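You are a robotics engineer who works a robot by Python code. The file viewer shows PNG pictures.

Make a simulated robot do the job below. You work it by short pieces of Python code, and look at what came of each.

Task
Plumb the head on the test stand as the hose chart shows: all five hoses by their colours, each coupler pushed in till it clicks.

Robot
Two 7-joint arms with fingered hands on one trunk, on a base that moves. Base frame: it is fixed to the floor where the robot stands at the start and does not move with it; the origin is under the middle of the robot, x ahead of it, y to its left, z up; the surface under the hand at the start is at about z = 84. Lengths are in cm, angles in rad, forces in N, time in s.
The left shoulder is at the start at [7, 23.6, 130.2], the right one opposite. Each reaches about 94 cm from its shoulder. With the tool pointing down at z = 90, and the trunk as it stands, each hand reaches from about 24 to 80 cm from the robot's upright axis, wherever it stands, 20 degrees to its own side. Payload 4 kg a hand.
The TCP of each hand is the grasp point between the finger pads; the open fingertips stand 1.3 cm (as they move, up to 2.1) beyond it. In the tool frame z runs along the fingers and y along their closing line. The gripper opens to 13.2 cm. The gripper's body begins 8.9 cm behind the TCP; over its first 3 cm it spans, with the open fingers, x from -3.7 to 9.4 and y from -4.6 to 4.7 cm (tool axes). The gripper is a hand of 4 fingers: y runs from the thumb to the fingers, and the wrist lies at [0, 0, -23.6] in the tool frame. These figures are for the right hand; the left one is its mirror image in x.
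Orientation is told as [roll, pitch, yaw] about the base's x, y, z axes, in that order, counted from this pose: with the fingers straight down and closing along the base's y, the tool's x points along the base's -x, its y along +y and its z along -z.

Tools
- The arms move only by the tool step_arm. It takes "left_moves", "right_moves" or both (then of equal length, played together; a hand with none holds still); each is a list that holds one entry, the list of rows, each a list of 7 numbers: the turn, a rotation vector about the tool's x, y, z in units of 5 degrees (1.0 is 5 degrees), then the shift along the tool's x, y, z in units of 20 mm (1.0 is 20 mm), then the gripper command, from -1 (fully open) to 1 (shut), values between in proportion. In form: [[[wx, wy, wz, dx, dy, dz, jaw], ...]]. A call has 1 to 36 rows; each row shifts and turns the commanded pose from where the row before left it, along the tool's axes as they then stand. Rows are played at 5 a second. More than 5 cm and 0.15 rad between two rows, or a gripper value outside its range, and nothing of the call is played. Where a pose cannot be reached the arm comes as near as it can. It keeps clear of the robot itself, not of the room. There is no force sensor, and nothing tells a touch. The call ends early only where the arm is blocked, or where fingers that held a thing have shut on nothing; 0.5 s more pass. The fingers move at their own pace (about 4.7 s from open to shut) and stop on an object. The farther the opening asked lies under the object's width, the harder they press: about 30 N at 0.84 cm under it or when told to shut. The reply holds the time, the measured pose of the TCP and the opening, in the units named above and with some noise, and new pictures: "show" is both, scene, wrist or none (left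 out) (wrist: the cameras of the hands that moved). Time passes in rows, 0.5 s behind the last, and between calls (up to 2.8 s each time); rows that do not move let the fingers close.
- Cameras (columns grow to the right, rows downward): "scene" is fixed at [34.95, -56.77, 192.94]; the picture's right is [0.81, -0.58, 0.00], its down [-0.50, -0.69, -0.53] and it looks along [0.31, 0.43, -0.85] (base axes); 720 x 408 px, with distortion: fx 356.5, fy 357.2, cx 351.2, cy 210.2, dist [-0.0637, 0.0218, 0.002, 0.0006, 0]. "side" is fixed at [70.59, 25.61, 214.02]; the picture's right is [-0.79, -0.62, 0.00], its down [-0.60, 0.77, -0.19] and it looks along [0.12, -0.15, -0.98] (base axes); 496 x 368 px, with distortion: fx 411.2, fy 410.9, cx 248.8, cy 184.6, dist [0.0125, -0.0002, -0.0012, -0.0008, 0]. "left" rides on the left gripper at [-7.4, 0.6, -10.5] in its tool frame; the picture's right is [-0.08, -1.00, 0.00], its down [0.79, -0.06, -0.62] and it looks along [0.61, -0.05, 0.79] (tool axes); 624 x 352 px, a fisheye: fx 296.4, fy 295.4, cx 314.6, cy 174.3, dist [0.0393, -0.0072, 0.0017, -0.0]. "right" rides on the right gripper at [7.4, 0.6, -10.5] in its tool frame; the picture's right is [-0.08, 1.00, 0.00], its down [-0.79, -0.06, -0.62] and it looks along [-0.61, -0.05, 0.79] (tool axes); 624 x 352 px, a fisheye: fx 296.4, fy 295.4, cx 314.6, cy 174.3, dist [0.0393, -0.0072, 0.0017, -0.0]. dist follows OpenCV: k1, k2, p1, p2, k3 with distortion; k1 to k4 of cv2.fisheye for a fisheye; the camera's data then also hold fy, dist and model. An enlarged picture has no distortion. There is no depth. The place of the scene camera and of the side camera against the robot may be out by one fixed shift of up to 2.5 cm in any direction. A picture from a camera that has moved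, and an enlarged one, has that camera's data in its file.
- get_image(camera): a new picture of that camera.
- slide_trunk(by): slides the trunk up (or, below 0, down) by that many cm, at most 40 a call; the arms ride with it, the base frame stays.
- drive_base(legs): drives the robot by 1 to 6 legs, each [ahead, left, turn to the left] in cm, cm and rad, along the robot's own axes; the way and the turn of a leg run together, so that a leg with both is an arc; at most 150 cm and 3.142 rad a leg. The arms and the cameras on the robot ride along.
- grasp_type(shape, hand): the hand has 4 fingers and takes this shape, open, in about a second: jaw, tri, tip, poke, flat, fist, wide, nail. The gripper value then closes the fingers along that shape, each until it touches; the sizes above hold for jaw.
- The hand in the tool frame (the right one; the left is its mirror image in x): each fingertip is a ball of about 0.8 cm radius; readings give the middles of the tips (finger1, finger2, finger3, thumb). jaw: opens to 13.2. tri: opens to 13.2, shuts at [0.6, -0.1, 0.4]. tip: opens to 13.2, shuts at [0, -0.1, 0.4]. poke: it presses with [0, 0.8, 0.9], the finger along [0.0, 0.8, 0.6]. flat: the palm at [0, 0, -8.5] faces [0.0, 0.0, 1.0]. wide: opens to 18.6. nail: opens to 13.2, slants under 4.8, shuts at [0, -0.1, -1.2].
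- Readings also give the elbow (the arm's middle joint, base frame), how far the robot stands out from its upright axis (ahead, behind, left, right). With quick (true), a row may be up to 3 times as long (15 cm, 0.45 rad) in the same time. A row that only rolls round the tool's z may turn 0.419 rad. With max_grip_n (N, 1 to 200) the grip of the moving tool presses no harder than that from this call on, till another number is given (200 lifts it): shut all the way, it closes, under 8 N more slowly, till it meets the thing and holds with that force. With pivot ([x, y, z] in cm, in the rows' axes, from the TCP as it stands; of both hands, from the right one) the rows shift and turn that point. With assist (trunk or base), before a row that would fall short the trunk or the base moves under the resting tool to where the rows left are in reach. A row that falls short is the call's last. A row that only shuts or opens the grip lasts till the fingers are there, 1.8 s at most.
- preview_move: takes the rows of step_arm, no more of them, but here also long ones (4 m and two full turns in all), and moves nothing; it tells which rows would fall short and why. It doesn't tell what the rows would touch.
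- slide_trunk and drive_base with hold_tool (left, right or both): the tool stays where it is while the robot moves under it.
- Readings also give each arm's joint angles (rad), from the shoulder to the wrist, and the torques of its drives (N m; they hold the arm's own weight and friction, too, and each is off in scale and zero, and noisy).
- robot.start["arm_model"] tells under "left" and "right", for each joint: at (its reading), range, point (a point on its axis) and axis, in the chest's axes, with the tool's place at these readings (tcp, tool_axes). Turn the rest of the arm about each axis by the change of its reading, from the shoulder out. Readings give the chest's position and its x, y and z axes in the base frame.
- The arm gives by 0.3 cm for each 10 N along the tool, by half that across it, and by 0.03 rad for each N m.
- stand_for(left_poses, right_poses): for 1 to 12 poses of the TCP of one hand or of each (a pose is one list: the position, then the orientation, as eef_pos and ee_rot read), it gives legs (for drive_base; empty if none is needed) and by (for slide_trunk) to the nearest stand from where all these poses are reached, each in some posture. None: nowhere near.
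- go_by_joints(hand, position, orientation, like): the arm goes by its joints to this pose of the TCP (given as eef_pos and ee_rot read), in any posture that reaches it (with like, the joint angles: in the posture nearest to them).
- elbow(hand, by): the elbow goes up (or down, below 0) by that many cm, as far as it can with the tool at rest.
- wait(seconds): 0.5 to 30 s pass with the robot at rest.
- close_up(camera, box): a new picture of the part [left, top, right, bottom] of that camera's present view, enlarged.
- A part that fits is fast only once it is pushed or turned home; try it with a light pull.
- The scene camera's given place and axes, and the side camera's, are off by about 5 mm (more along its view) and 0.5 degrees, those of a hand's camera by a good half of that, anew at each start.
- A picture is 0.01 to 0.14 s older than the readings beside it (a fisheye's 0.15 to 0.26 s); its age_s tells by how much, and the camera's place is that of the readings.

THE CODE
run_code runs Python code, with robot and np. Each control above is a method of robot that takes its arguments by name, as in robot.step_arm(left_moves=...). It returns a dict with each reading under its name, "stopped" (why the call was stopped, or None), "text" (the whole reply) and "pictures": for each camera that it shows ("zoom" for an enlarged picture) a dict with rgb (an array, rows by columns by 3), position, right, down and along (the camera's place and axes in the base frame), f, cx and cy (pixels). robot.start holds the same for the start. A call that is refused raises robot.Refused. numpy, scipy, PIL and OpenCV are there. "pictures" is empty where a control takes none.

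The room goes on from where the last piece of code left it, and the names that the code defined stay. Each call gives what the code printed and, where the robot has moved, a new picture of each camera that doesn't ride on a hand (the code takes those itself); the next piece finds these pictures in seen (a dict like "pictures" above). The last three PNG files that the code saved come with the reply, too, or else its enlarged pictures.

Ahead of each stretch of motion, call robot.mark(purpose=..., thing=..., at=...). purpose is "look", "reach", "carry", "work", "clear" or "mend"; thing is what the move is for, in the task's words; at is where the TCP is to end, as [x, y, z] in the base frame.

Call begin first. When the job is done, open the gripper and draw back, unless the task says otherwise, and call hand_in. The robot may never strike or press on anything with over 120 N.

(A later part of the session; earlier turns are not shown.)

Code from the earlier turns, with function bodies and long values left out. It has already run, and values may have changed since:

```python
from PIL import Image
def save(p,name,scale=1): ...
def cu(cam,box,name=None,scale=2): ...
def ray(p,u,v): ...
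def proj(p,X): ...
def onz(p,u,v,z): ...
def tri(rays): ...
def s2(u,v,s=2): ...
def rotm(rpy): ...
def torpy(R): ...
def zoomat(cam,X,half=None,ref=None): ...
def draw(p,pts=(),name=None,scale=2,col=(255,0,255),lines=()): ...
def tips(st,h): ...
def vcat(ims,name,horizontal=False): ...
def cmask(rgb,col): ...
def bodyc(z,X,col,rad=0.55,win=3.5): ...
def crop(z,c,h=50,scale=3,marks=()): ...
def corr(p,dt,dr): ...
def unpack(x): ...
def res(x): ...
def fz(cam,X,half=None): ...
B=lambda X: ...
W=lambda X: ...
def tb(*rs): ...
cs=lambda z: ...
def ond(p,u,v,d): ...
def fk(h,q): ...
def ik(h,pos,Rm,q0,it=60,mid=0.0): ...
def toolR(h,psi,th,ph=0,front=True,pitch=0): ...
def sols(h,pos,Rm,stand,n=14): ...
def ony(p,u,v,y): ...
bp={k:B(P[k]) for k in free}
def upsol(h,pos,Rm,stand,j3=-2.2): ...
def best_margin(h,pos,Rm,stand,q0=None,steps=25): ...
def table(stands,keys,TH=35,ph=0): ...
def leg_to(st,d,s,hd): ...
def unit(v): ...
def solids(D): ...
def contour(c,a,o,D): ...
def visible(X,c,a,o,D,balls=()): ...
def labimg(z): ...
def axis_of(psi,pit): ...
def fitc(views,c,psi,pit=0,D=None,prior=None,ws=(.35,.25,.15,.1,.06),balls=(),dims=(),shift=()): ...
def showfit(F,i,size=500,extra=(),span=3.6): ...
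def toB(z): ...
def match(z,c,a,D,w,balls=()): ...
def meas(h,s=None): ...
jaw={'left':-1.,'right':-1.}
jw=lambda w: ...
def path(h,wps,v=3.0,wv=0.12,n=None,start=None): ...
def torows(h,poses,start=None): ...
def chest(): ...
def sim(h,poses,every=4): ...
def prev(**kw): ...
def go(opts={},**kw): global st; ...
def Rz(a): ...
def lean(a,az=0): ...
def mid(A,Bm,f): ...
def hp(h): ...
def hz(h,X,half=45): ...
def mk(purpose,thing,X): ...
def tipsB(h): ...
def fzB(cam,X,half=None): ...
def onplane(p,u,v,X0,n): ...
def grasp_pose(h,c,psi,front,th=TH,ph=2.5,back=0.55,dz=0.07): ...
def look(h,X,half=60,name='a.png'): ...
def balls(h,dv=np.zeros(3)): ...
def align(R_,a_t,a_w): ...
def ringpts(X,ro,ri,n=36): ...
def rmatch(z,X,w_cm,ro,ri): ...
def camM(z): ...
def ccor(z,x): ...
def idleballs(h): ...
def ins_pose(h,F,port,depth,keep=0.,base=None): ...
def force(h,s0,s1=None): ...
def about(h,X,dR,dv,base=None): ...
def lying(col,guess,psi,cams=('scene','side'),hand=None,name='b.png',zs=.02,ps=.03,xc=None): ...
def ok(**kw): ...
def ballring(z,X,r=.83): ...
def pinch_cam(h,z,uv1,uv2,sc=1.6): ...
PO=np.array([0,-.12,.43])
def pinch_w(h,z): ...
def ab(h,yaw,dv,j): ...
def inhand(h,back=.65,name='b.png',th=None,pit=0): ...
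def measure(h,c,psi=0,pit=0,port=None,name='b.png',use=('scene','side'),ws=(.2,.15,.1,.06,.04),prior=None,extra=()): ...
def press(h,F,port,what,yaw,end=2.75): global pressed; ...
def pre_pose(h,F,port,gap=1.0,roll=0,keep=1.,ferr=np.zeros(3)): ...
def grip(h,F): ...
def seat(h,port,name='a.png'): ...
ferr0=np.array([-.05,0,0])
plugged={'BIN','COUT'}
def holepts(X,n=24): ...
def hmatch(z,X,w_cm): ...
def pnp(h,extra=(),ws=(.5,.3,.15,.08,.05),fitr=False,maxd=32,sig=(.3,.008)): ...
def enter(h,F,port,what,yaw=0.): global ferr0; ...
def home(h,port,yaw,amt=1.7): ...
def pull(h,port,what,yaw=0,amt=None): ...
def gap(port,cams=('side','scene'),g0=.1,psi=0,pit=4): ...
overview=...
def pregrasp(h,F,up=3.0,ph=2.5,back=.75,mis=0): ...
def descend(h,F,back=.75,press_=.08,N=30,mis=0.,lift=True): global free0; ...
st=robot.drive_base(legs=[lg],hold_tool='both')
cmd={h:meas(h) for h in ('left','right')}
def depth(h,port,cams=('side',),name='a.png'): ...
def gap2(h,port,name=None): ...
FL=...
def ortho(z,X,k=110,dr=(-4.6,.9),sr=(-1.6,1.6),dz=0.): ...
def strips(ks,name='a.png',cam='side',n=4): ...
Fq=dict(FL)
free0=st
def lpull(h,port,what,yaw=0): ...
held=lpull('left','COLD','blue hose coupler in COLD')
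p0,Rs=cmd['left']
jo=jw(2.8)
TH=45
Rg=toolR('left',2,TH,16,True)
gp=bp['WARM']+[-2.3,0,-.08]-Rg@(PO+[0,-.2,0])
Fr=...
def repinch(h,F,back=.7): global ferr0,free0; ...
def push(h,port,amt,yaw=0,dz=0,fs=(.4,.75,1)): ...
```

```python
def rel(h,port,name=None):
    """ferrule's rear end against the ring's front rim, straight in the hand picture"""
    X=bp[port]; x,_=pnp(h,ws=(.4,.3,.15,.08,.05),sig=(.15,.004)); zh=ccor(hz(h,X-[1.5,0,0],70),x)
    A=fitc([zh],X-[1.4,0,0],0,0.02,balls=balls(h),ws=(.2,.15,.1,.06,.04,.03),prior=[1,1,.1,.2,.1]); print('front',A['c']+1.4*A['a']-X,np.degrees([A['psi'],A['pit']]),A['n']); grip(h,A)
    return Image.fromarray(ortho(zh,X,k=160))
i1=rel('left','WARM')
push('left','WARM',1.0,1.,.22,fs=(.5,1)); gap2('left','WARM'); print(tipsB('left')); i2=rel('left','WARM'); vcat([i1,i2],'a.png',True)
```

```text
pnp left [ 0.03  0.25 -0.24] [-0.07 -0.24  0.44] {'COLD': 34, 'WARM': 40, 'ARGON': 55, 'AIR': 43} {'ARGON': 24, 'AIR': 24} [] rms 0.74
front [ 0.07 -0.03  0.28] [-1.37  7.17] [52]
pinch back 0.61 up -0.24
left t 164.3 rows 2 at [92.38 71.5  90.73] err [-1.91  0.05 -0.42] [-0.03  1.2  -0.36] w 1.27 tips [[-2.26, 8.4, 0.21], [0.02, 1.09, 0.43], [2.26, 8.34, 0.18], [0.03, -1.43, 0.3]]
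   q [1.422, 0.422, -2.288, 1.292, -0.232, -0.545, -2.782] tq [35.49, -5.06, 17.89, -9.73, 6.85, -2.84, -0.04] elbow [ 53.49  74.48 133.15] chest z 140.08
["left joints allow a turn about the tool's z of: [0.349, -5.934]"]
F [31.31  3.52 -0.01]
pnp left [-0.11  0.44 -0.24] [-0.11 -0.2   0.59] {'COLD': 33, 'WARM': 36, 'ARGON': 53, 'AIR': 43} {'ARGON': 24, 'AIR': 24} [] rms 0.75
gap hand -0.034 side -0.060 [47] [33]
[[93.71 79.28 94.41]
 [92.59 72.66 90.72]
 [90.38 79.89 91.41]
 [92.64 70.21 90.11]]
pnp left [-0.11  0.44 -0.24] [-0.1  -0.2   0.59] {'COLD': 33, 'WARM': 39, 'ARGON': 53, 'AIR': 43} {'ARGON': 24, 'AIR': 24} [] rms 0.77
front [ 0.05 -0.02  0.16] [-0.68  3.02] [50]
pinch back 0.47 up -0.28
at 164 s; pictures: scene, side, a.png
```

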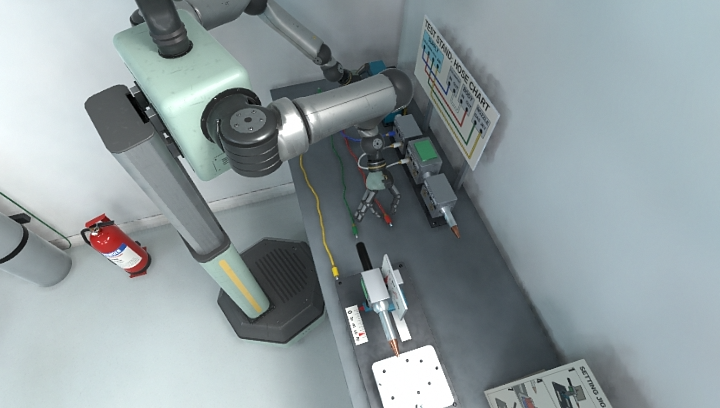

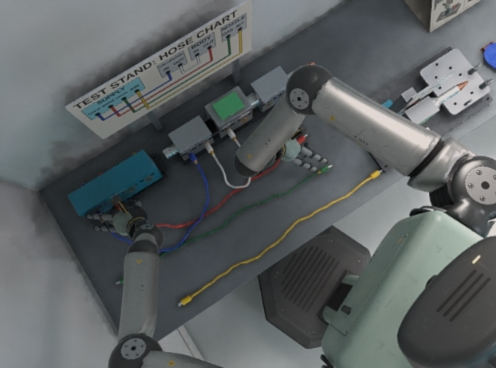

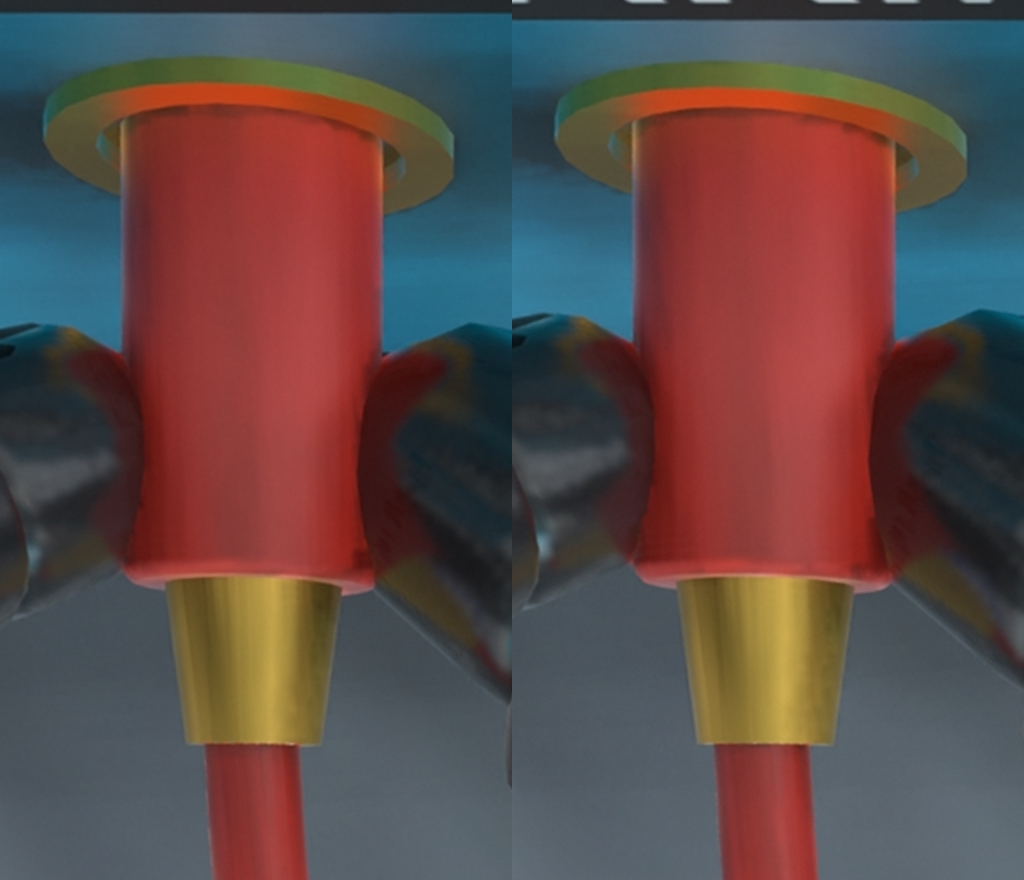

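```python
e=(meas('left')[0]-cmd['left'][0])[0]-ferr0[0]
mk('work','red hose coupler in WARM: light pull',cmd['left'][0]-[2.9,0,0])
push('left','WARM',e-1.1,-1.5,-.15,fs=(.3,.6,.85,1)); print('lag',meas('left')[0]-cmd['left'][0]-ferr0); gap2('left','WARM'); i3=rel('left','WARM'); vcat([i1,i2,i3],'a.png',True)
```

```text
left t 165.3 rows 4 at [92.06 71.41 91.05] err [ 0.67 -0.05  0.05] [-0.21 -0.11  0.07] w 1.17 tips [[-2.26, 8.4, 0.21], [-0.02, 1.14, 0.47], [2.26, 8.34, 0.18], [-0.02, -1.51, 0.28]]
   q [1.445, 0.466, -2.318, 1.368, -0.168, -0.579, -2.812] tq [18.57, 3.09, 5.45, 0.5, -0.07, -0.69, -0.21] elbow [ 52.83  75.38 134.04] chest z 140.08
["left joints allow a turn about the tool's z of: [0.349, -6.283]"]
F [-12.85  -0.22   6.01]
lag [ 0.78 -0.24  0.1 ]
pnp left [ 0.06  0.18 -0.16] [-0.09 -0.17  0.4 ] {'COLD': 34, 'WARM': 41, 'ARGON': 52, 'AIR': 42} {'ARGON': 24, 'AIR': 24} [] rms 0.75
gap hand -0.066 side -0.096 [49] [28]
pnp left [ 0.06  0.18 -0.16] [-0.09 -0.16  0.4 ] {'COLD': 34, 'WARM': 41, 'ARGON': 51, 'AIR': 41} {'ARGON': 24, 'AIR': 24} [] rms 0.74
front [ 0.09 -0.    0.13] [-1.09  4.15] [53]
pinch back 0.69 up -0.03
at 165 s; pictures: scene, side, a.png
```

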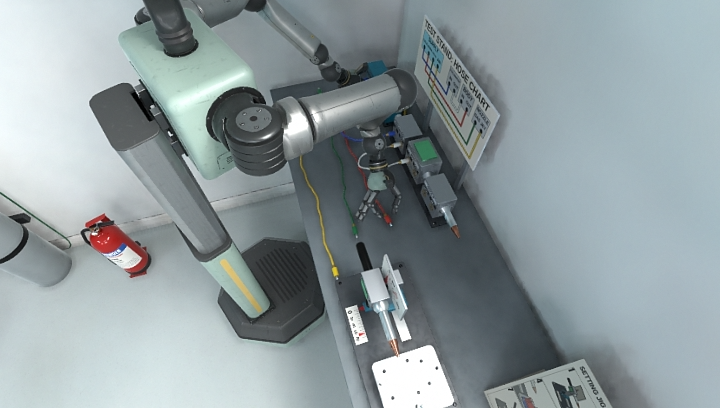

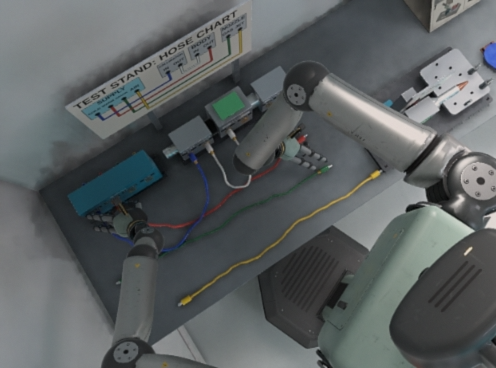

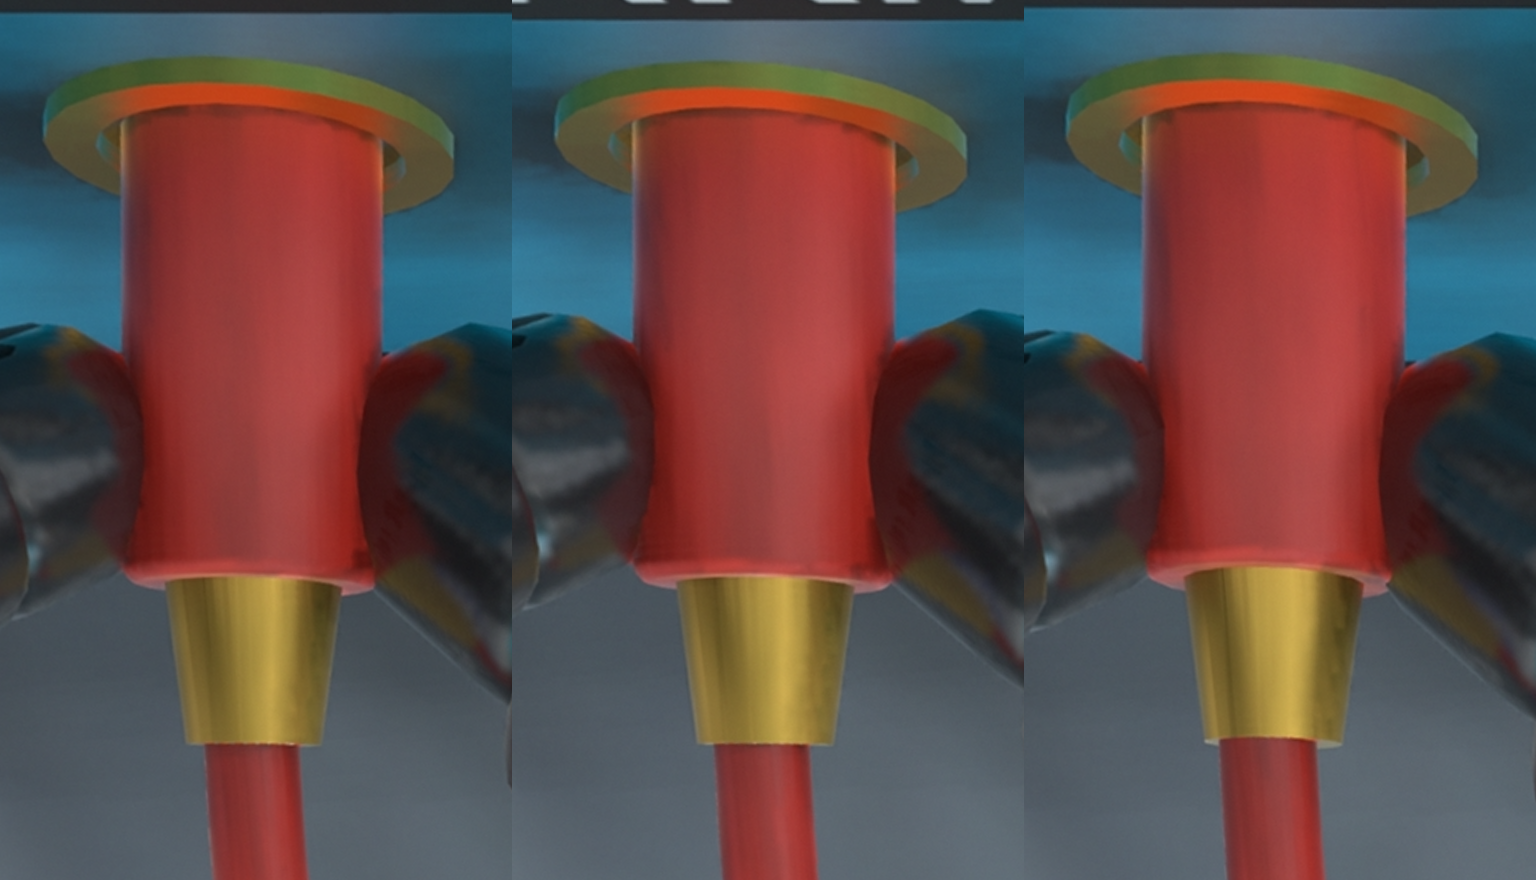

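```python
import inspect
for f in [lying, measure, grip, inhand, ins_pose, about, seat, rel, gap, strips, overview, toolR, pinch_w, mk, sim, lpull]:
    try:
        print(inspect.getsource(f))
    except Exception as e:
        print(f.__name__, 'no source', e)
gap2('left','WARM','w1.png')
print(st['text'])
print(force('left',free0))
overview()
```

```text
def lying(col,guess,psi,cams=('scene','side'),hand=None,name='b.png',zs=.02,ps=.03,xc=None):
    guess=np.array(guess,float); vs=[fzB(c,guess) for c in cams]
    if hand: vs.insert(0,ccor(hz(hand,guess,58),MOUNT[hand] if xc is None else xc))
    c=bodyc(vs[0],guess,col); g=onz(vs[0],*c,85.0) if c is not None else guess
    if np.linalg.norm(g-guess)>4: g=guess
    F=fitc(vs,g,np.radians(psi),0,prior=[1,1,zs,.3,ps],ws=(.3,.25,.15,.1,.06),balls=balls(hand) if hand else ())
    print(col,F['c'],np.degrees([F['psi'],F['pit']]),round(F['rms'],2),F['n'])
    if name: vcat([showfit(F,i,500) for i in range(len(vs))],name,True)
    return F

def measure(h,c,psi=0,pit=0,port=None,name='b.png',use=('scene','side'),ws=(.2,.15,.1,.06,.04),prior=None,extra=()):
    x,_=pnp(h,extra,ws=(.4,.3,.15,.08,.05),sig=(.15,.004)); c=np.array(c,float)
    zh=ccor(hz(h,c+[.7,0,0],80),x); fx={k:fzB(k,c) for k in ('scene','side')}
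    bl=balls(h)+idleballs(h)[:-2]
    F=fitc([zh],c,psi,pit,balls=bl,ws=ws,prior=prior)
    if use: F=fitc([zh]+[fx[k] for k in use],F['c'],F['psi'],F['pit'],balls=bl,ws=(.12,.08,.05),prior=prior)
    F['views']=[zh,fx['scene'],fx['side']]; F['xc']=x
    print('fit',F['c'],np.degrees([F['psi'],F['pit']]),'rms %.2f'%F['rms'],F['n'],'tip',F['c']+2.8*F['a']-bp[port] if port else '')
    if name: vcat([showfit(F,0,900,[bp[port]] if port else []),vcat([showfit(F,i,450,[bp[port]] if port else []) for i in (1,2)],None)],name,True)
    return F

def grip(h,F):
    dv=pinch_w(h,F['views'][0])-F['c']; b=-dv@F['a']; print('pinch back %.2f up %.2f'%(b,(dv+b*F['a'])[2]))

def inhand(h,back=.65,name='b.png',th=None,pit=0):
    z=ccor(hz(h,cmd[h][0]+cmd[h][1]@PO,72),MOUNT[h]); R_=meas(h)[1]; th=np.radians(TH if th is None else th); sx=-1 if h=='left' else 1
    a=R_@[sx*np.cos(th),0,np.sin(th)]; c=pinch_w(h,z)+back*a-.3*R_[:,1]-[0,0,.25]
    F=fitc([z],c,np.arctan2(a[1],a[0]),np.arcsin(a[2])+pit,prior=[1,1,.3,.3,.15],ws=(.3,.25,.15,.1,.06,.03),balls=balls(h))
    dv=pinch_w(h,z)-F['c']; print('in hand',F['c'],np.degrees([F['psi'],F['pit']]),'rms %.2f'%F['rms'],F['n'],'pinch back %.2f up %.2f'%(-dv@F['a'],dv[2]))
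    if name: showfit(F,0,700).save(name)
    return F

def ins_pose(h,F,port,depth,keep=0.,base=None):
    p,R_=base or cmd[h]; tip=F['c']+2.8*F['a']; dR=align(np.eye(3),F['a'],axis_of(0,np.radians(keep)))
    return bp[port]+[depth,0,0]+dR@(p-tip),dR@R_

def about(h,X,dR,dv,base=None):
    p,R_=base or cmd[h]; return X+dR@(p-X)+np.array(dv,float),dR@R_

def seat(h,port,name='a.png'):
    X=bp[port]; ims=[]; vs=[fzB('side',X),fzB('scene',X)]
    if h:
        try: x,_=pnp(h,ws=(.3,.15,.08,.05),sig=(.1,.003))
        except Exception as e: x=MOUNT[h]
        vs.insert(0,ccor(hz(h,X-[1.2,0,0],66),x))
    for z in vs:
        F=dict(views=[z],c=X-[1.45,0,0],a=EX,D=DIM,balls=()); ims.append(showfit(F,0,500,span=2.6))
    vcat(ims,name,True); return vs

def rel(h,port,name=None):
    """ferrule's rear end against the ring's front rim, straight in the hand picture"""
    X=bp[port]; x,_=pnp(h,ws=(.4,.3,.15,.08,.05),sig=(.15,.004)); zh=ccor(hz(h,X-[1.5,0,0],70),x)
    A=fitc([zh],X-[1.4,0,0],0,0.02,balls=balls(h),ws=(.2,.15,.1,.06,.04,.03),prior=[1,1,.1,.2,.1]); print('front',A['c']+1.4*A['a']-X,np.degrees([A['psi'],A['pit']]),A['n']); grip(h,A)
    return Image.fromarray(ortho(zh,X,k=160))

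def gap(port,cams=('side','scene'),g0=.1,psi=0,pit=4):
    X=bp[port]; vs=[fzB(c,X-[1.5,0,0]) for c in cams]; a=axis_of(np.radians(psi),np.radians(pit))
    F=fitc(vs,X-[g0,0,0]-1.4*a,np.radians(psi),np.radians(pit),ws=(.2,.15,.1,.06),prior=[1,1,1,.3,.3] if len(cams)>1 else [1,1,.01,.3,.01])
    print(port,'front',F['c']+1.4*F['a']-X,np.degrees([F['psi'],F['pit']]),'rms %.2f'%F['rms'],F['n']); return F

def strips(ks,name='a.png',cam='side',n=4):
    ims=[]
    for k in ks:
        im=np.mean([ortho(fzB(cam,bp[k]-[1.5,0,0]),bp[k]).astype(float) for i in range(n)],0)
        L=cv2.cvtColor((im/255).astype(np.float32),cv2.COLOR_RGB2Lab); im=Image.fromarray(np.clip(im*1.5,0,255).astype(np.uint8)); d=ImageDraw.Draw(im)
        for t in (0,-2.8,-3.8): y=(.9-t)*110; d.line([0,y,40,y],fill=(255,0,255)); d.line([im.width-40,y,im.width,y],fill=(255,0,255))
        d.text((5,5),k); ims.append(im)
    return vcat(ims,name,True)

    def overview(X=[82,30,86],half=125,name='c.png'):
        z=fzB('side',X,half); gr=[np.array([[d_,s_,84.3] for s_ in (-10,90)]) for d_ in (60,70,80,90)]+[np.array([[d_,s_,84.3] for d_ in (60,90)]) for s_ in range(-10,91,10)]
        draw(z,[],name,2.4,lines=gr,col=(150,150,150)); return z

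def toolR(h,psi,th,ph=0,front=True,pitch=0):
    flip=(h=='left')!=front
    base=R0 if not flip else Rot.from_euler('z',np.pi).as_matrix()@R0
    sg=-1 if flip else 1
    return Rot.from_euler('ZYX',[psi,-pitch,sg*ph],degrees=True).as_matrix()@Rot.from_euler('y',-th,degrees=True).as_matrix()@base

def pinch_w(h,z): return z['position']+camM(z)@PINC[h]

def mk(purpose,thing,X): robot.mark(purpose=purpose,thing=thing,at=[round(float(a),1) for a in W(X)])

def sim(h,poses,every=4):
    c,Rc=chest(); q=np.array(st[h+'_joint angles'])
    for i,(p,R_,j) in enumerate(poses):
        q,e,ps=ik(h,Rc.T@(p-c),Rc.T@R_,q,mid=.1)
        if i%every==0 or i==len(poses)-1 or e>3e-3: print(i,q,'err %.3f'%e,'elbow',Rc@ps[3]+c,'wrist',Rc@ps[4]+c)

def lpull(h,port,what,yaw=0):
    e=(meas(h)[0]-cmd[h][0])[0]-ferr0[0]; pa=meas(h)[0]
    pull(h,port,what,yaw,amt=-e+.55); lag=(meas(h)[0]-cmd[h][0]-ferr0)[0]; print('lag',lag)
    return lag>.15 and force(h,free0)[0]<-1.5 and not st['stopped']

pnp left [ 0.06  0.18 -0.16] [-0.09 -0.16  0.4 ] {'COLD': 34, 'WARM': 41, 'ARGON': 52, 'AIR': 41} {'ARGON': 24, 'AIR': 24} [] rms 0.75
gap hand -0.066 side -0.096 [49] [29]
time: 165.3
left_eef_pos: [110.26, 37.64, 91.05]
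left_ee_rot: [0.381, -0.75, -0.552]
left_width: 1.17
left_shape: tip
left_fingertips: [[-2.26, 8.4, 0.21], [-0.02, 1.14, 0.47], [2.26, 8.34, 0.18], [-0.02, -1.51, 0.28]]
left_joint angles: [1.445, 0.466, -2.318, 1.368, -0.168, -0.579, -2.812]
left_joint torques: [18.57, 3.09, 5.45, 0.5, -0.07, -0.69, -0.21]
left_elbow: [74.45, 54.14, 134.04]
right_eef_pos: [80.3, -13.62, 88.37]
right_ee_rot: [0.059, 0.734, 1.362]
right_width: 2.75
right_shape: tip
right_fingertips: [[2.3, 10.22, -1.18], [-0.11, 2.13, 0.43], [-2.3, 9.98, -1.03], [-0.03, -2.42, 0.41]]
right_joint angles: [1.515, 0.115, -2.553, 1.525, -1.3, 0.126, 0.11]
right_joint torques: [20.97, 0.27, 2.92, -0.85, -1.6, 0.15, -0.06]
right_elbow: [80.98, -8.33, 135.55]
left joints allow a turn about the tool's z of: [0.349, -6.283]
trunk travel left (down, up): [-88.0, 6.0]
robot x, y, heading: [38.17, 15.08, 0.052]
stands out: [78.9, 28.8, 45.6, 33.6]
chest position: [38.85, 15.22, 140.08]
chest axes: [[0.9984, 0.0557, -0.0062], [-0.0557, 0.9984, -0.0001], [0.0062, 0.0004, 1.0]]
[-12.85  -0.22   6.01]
at 165 s; pictures: w1.png, c.png
```

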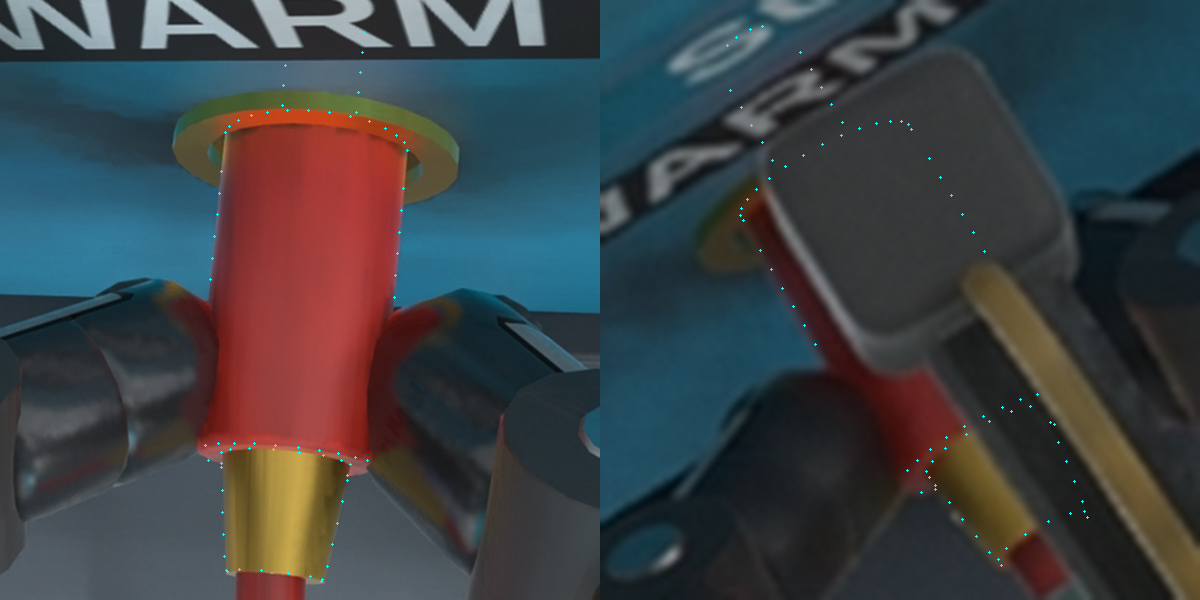

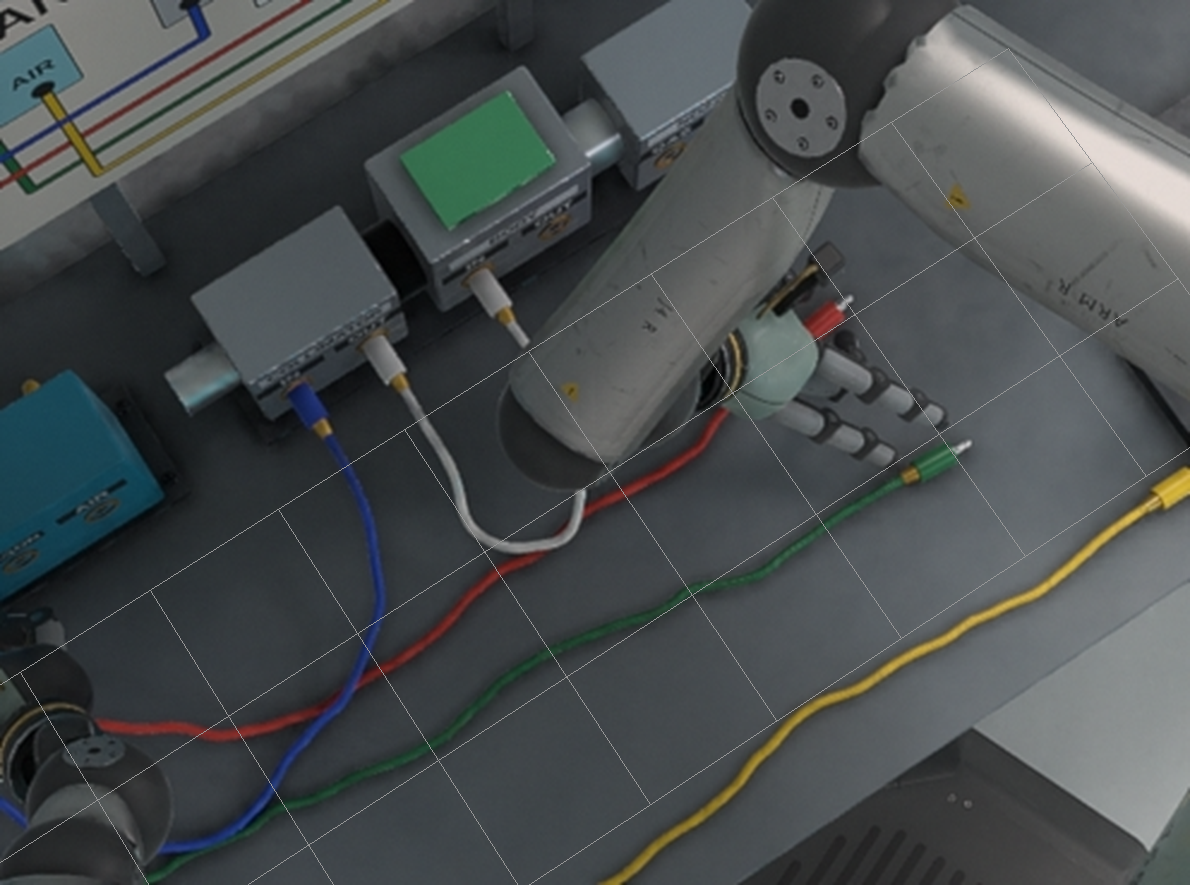

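```python
h='left'; port='COLD'; TH=45
p0,R0_=cmd[h]; pe=p0+[.75,0,0]
Rg=toolR(h,2,45,5,True); gp=bp[port]+[-2.3,0,-.08]-Rg@(PO+[0,-.2,0])
print(p0,meas(h)[0],gp,ferr0)
mk('clear','red hose',pe+[0,0,2.6])
go(left=[(pe,R0_,1.),(pe,R0_,jw(2.8))]); jaw[h]=jw(2.8)
pl=path(h,[(pe+[-.1,0,2.3],R0_,None),((pe+gp)/2+[-.2,0,3.1],mid(R0_,Rg,.5),None),(gp+[0,0,2.3],Rg,None)],v=2.2)
print(len(pl),ok(left=pl))
if ok(left=pl):
    mk('reach','blue hose coupler at COLD',gp); go(left=pl)
    Fr=measure(h,bp[port]-[1.5,0,.05],0,.07,port,use=(),prior=[1,1,.05,.2,.03]); print(tipsB(h)); gap2(h,port,'w1.png')
```

```text
[91.39 71.46 91.  ] [92.06 71.41 91.05] [91.85 77.51 90.93] [-0.11  0.19 -0.04]
left t 166.9 rows 2 at [92.1  71.44 91.07] err [-0.04 -0.02  0.07] [-0.13  0.05 -0.01] w 2.83 tips [[-2.31, 9.99, -0.9], [0.04, 2.22, 0.59], [2.24, 9.98, -0.98], [-0.04, -2.44, 0.36]]
   q [1.44, 0.456, -2.313, 1.349, -0.178, -0.569, -2.808] tq [20.39, 0.15, 7.78, -1.37, 1.25, -0.7, -0.23] elbow [ 52.98  75.23 133.81] chest z 140.08
["left joints allow a turn about the tool's z of: [0.349, -6.109]"]
5 True
left t 168.4 rows 5 at [91.73 77.72 93.17] err [-0.12  0.21 -0.06] [-0.22 -0.18 -0.33] w 2.72 tips [[-2.4, 10.19, -1.21], [0.04, 2.22, 0.59], [2.24, 9.98, -0.98], [-0.04, -2.44, 0.36]]
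   q [1.475, 0.607, -2.3, 1.292, -0.08, -0.253, -2.822] tq [21.48, 1.34, 7.9, -1.82, 1.55, -0.52, -0.19] elbow [ 49.3   78.94 135.35] chest z 140.08
["left joints allow a turn about the tool's z of: [0.349, -6.283]"]
pnp left [ 0.07  0.14 -0.28] [-0.03 -0.2   0.26] {'COLD': 39, 'WARM': 43, 'ARGON': 45, 'AIR': 41} {'ARGON': 24, 'AIR': 24} [] rms 0.58
fit [93.14 77.25 90.58] [-0.04  3.15] rms 0.60 [59] tip [1.48 0.01 0.06]
[[92.27 87.68 96.56]
 [92.06 79.98 92.91]
 [89.17 87.67 93.11]
 [92.09 75.32 92.74]]
pnp left [ 0.07  0.14 -0.28] [-0.03 -0.19  0.26] {'COLD': 40, 'WARM': 43, 'ARGON': 45, 'AIR': 42} {'ARGON': 24, 'AIR': 24} [] rms 0.58
gap hand -0.047 side -0.017 [62] [62]
at 168 s; pictures: scene, side, b.png, w1.png
```

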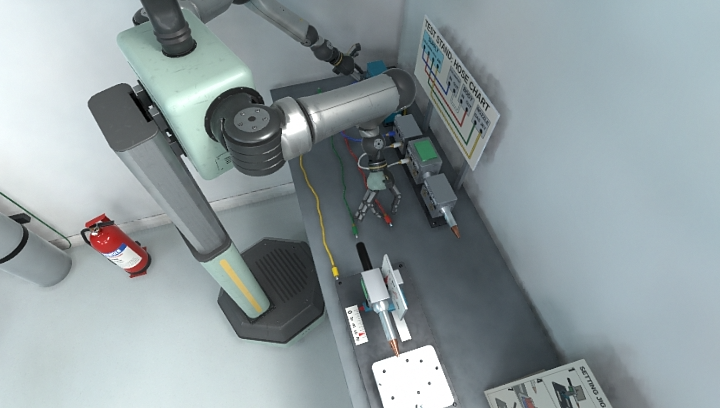

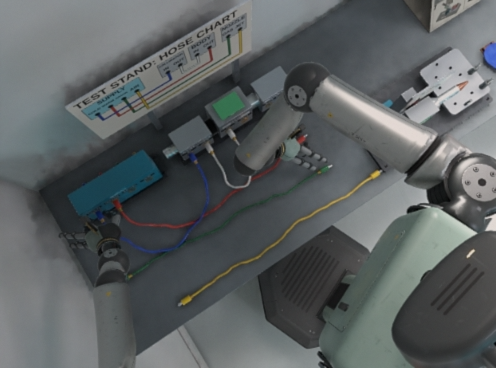

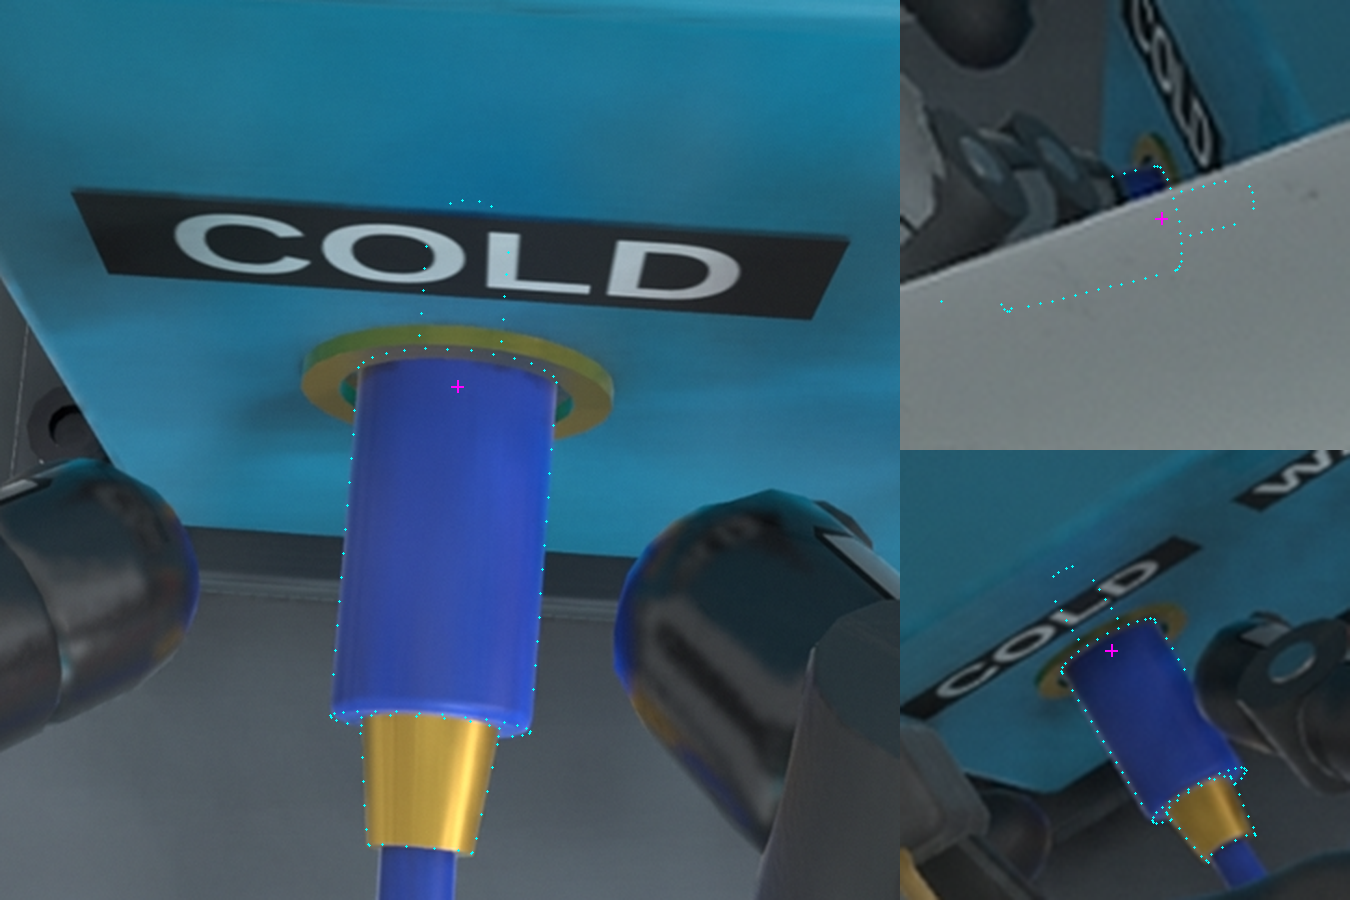

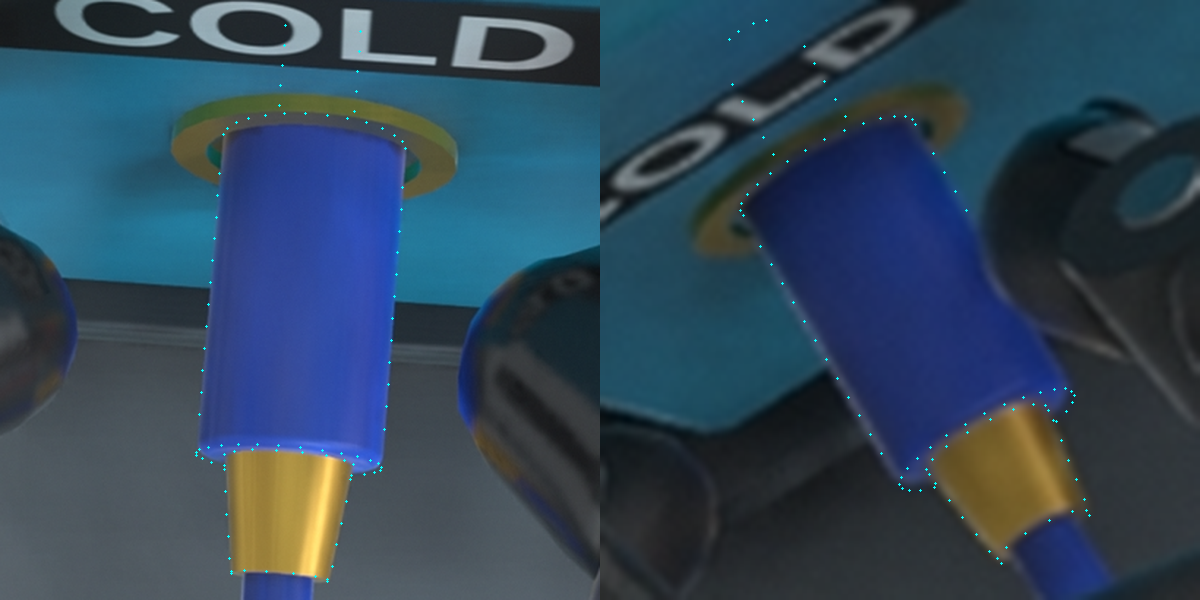

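```python
repinch(h,Fr)
F=measure(h,bp[port]-[1.4,0,.05],0,.03,port,use=(),prior=[1,1,.05,.2,.03]); grip(h,F); print(tipsB(h))
```

```text
correct [ 0.24  0.1  -2.41]
left t 171.0 rows 5 at [92.15 77.61 90.61] err [ 0.06  0.   -0.21] [-0.05 -0.19 -0.12] w 1.12 tips [[-2.31, 8.79, -0.25], [0.03, 0.96, 0.47], [2.26, 8.91, -0.18], [0.0, -1.62, 0.25]]
   q [1.414, 0.569, -2.3, 1.206, -0.044, -0.232, -2.824] tq [20.99, 2.84, 7.18, -2.84, 1.26, -0.9, -0.24] elbow [ 49.69  77.68 133.38] chest z 140.08
["left joints allow a turn about the tool's z of: [0.349, -6.283]"]
F [ 0.5   2.03 -1.24]
pnp left [ 0.11  0.26 -0.23] [-0.1  -0.27  0.33] {'COLD': 38, 'WARM': 45, 'ARGON': 44} {'ARGON': 24} [] rms 0.75
fit [93.14 77.26 90.47] [-0.55  1.77] rms 0.86 [55] tip [ 1.47  0.01 -0.13]
pinch back 0.64 up 0.06
[[93.31 86.26 93.18]
 [92.43 78.61 90.34]
 [90.13 86.55 89.91]
 [92.38 76.02 90.3 ]]
at 171 s; pictures: scene, side, b.png
```

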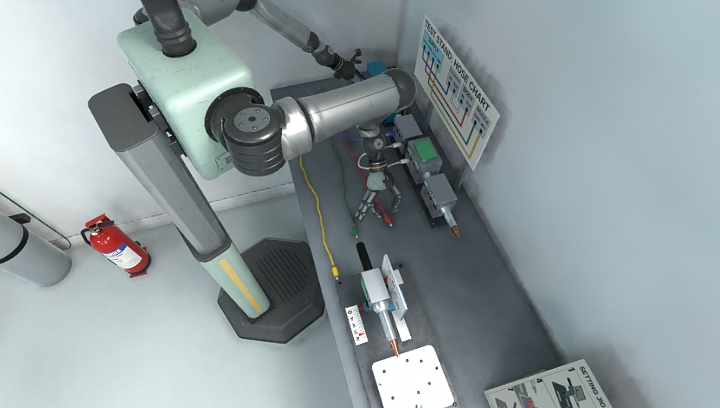

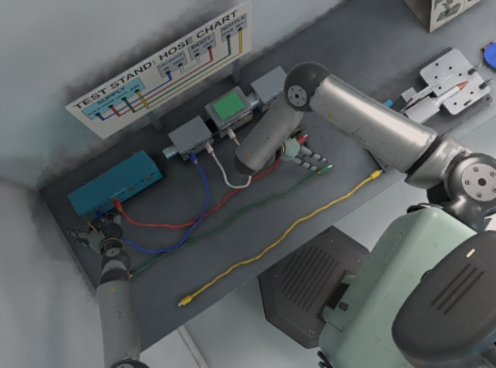

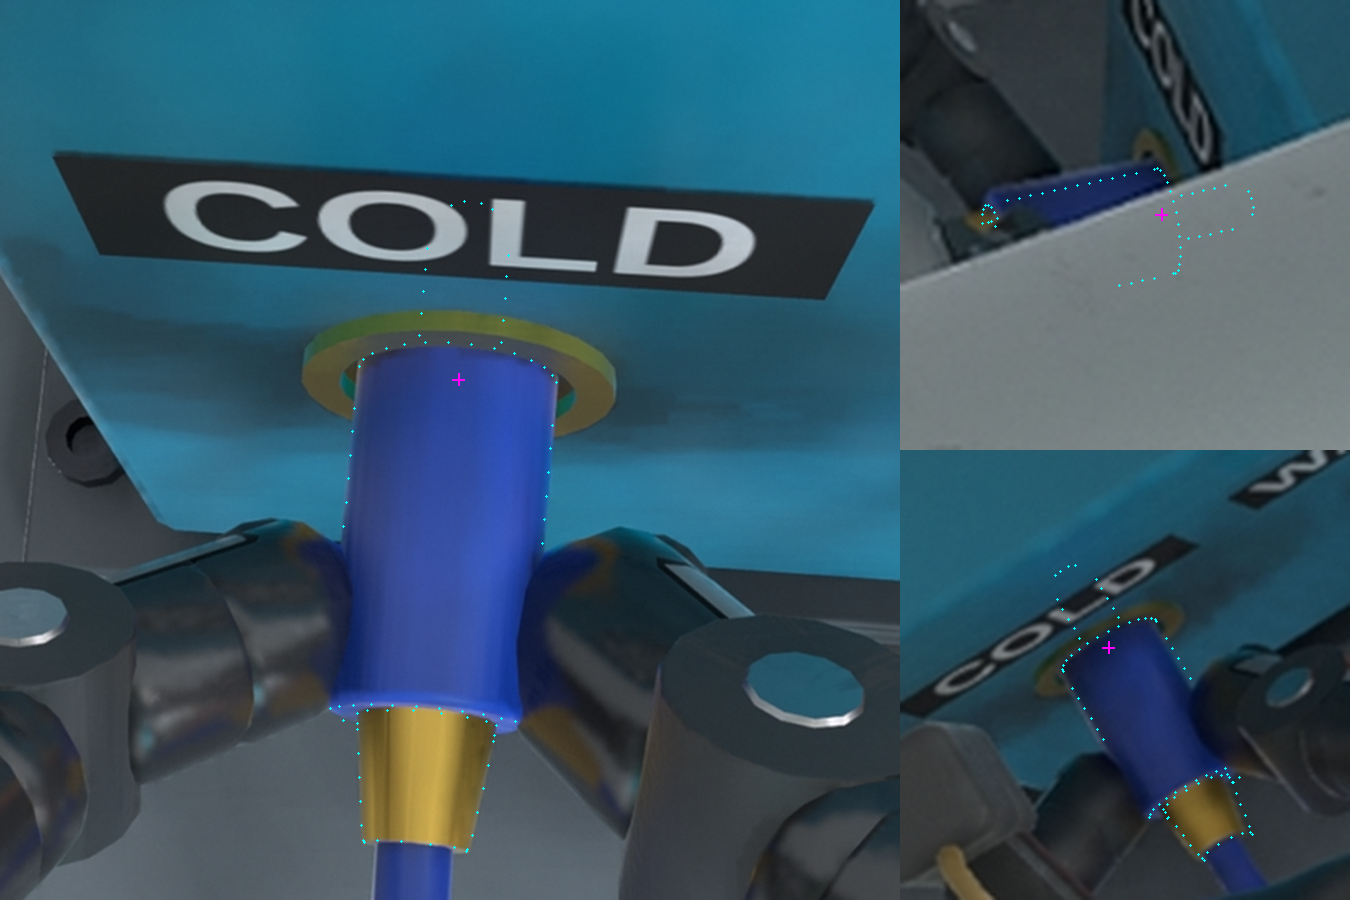

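```python
mk('work','blue hose coupler: push into COLD till it clicks',cmd[h][0]+[.3,0,0])
push(h,port,2.05,0,.25,fs=(.3,.6,.85,1)); gap2(h,port,'w1.png'); print(tipsB(h))
```

```text
left t 172.0 rows 4 at [92.37 77.72 90.61] err [-1.77  0.11 -0.46] [-0.12  0.9  -0.35] w 1.23 tips [[-2.27, 7.78, 0.41], [0.0, 1.11, 0.42], [2.25, 8.55, 0.13], [-0.04, -1.55, 0.29]]
   q [1.405, 0.538, -2.293, 1.152, -0.077, -0.195, -2.812] tq [33.82, -4.02, 16.64, -9.03, 6.38, -2.85, -0.11] elbow [ 50.37  77.04 132.79] chest z 140.12
["left joints allow a turn about the tool's z of: [0.349, -6.283]"]
F [30.47  5.64 -4.25]
pnp left [ 0.06  0.36 -0.25] [-0.14 -0.27  0.33] {'COLD': 44, 'WARM': 43, 'ARGON': 47} {'ARGON': 24} [] rms 0.90
gap hand -0.052 side -0.014 [48] [62]
[[94.07 85.41 92.56]
 [92.63 78.86 90.4 ]
 [90.61 86.33 89.69]
 [92.64 76.2  90.3 ]]
at 172 s; pictures: scene, side, w1.png
```

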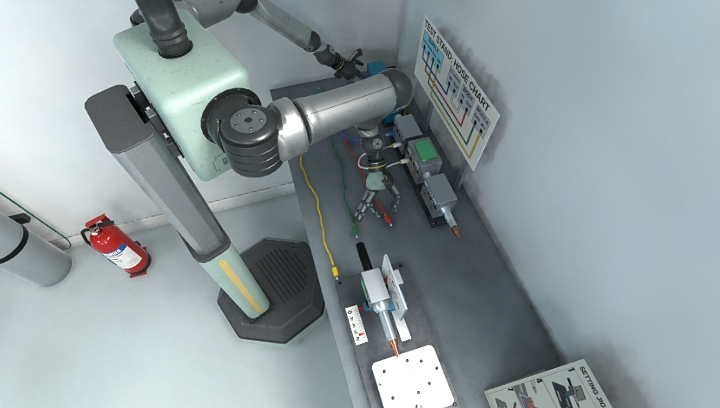

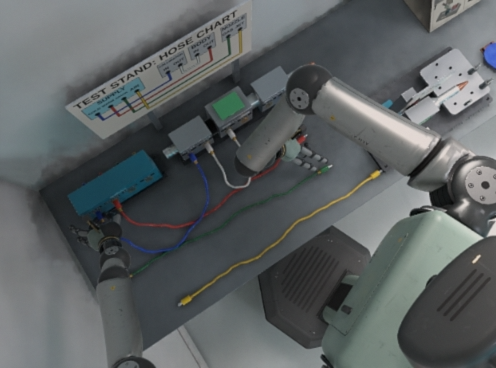

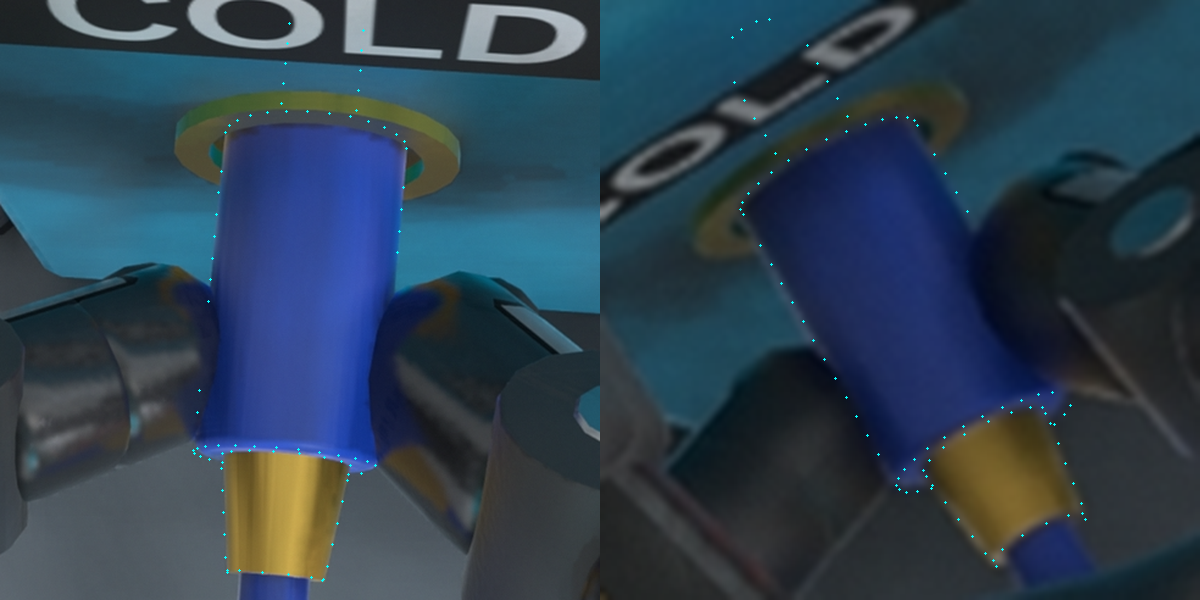

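```python
def pull13(h,port,what,yaw=0,dz=0,ex=1.1):
    e=(meas(h)[0]-cmd[h][0])[0]-ferr0[0]; amt=-e+ex; pa=meas(h)[0]
    pl=[(*about(h,bp[port],Rz(yaw*f),[-amt*f,0,dz*f]),1.) for f in (.4,.8,1.)]
    mk('work',what+': light pull',pa); go(**{h:pl}); print('F',force(h,free0),'moved',meas(h)[0]-pa,'lag',(meas(h)[0]-cmd[h][0]-ferr0)); return gap2(h,port,'w1.png')
pull13(h,port,'blue hose coupler at COLD',0,-.2,ex=1.2)
```

```text
left t 173.1 rows 3 at [92.1  77.6  90.83] err [ 0.82 -0.01 -0.04] [-0.03 -0.42 -0.19] w 1.15 tips [[-2.29, 7.75, 0.39], [0.01, 1.03, 0.48], [2.31, 8.09, 0.3], [0.03, -1.67, 0.31]]
   q [1.419, 0.583, -2.302, 1.23, -0.037, -0.246, -2.833] tq [18.29, 4.86, 4.2, -0.95, -0.03, -0.4, -0.18] elbow [ 49.63  78.22 133.65] chest z 140.21
["left joints allow a turn about the tool's z of: [0.349, -6.283]"]
F [-9.93  0.72  1.95] moved [-0.27 -0.11  0.22] lag [ 0.93 -0.21  0.02]
pnp left [ 0.12  0.2  -0.25] [-0.06 -0.25  0.39] {'COLD': 48, 'WARM': 49, 'ARGON': 46} {'ARGON': 24} [] rms 0.99
gap hand -0.043 side -0.016 [46] [58]
at 173 s; pictures: scene, side, w1.png
```

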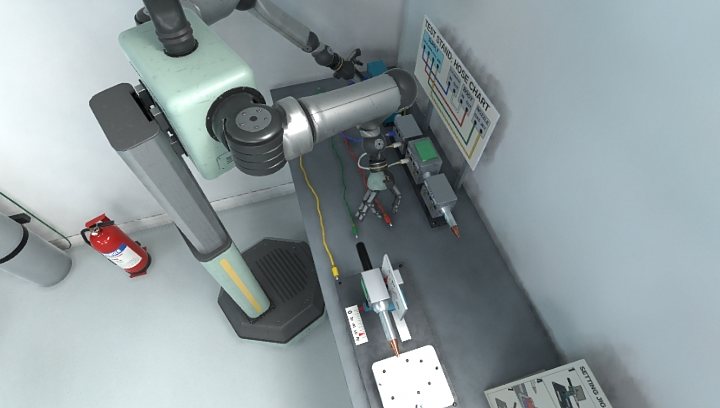

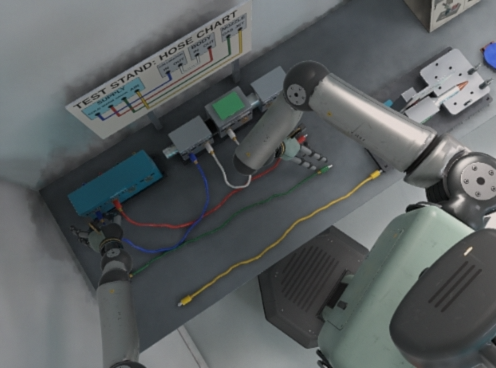

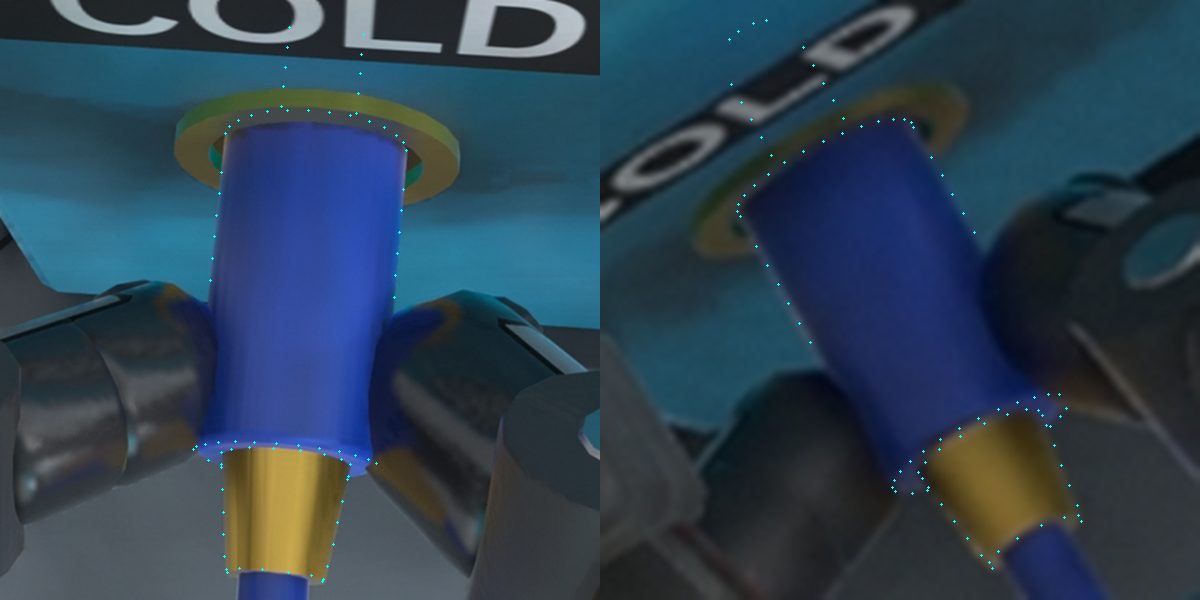

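```python
go(left=[(cmd[h][0]-[.28,0,0],cmd[h][1],1.)]); print(force(h,free0)); gap2(h,port,'w1.png')
```

```text
left t 173.7 rows 1 at [91.17 77.68 90.82] err [ 0.16  0.07 -0.05] [-0.06 -0.19 -0.23] w 1.15 tips [[-2.29, 7.75, 0.39], [0.01, 1.03, 0.48], [2.31, 8.09, 0.3], [0.03, -1.67, 0.31]]
   q [1.422, 0.597, -2.307, 1.251, -0.037, -0.255, -2.836] tq [21.25, 2.96, 7.21, -2.91, 1.31, -0.86, -0.21] elbow [ 48.99  78.59 133.89] chest z 140.07
["left joints allow a turn about the tool's z of: [0.349, -6.283]"]
[-0.1   1.92 -0.49]
pnp left [ 0.29 -0.01 -0.15] [ 0.03 -0.26  0.38] {'COLD': 50, 'WARM': 46, 'ARGON': 48} {'ARGON': 24} [] rms 0.61
gap hand 0.038 side 0.022 [28] [34]
at 174 s; pictures: scene, side, w1.png
```

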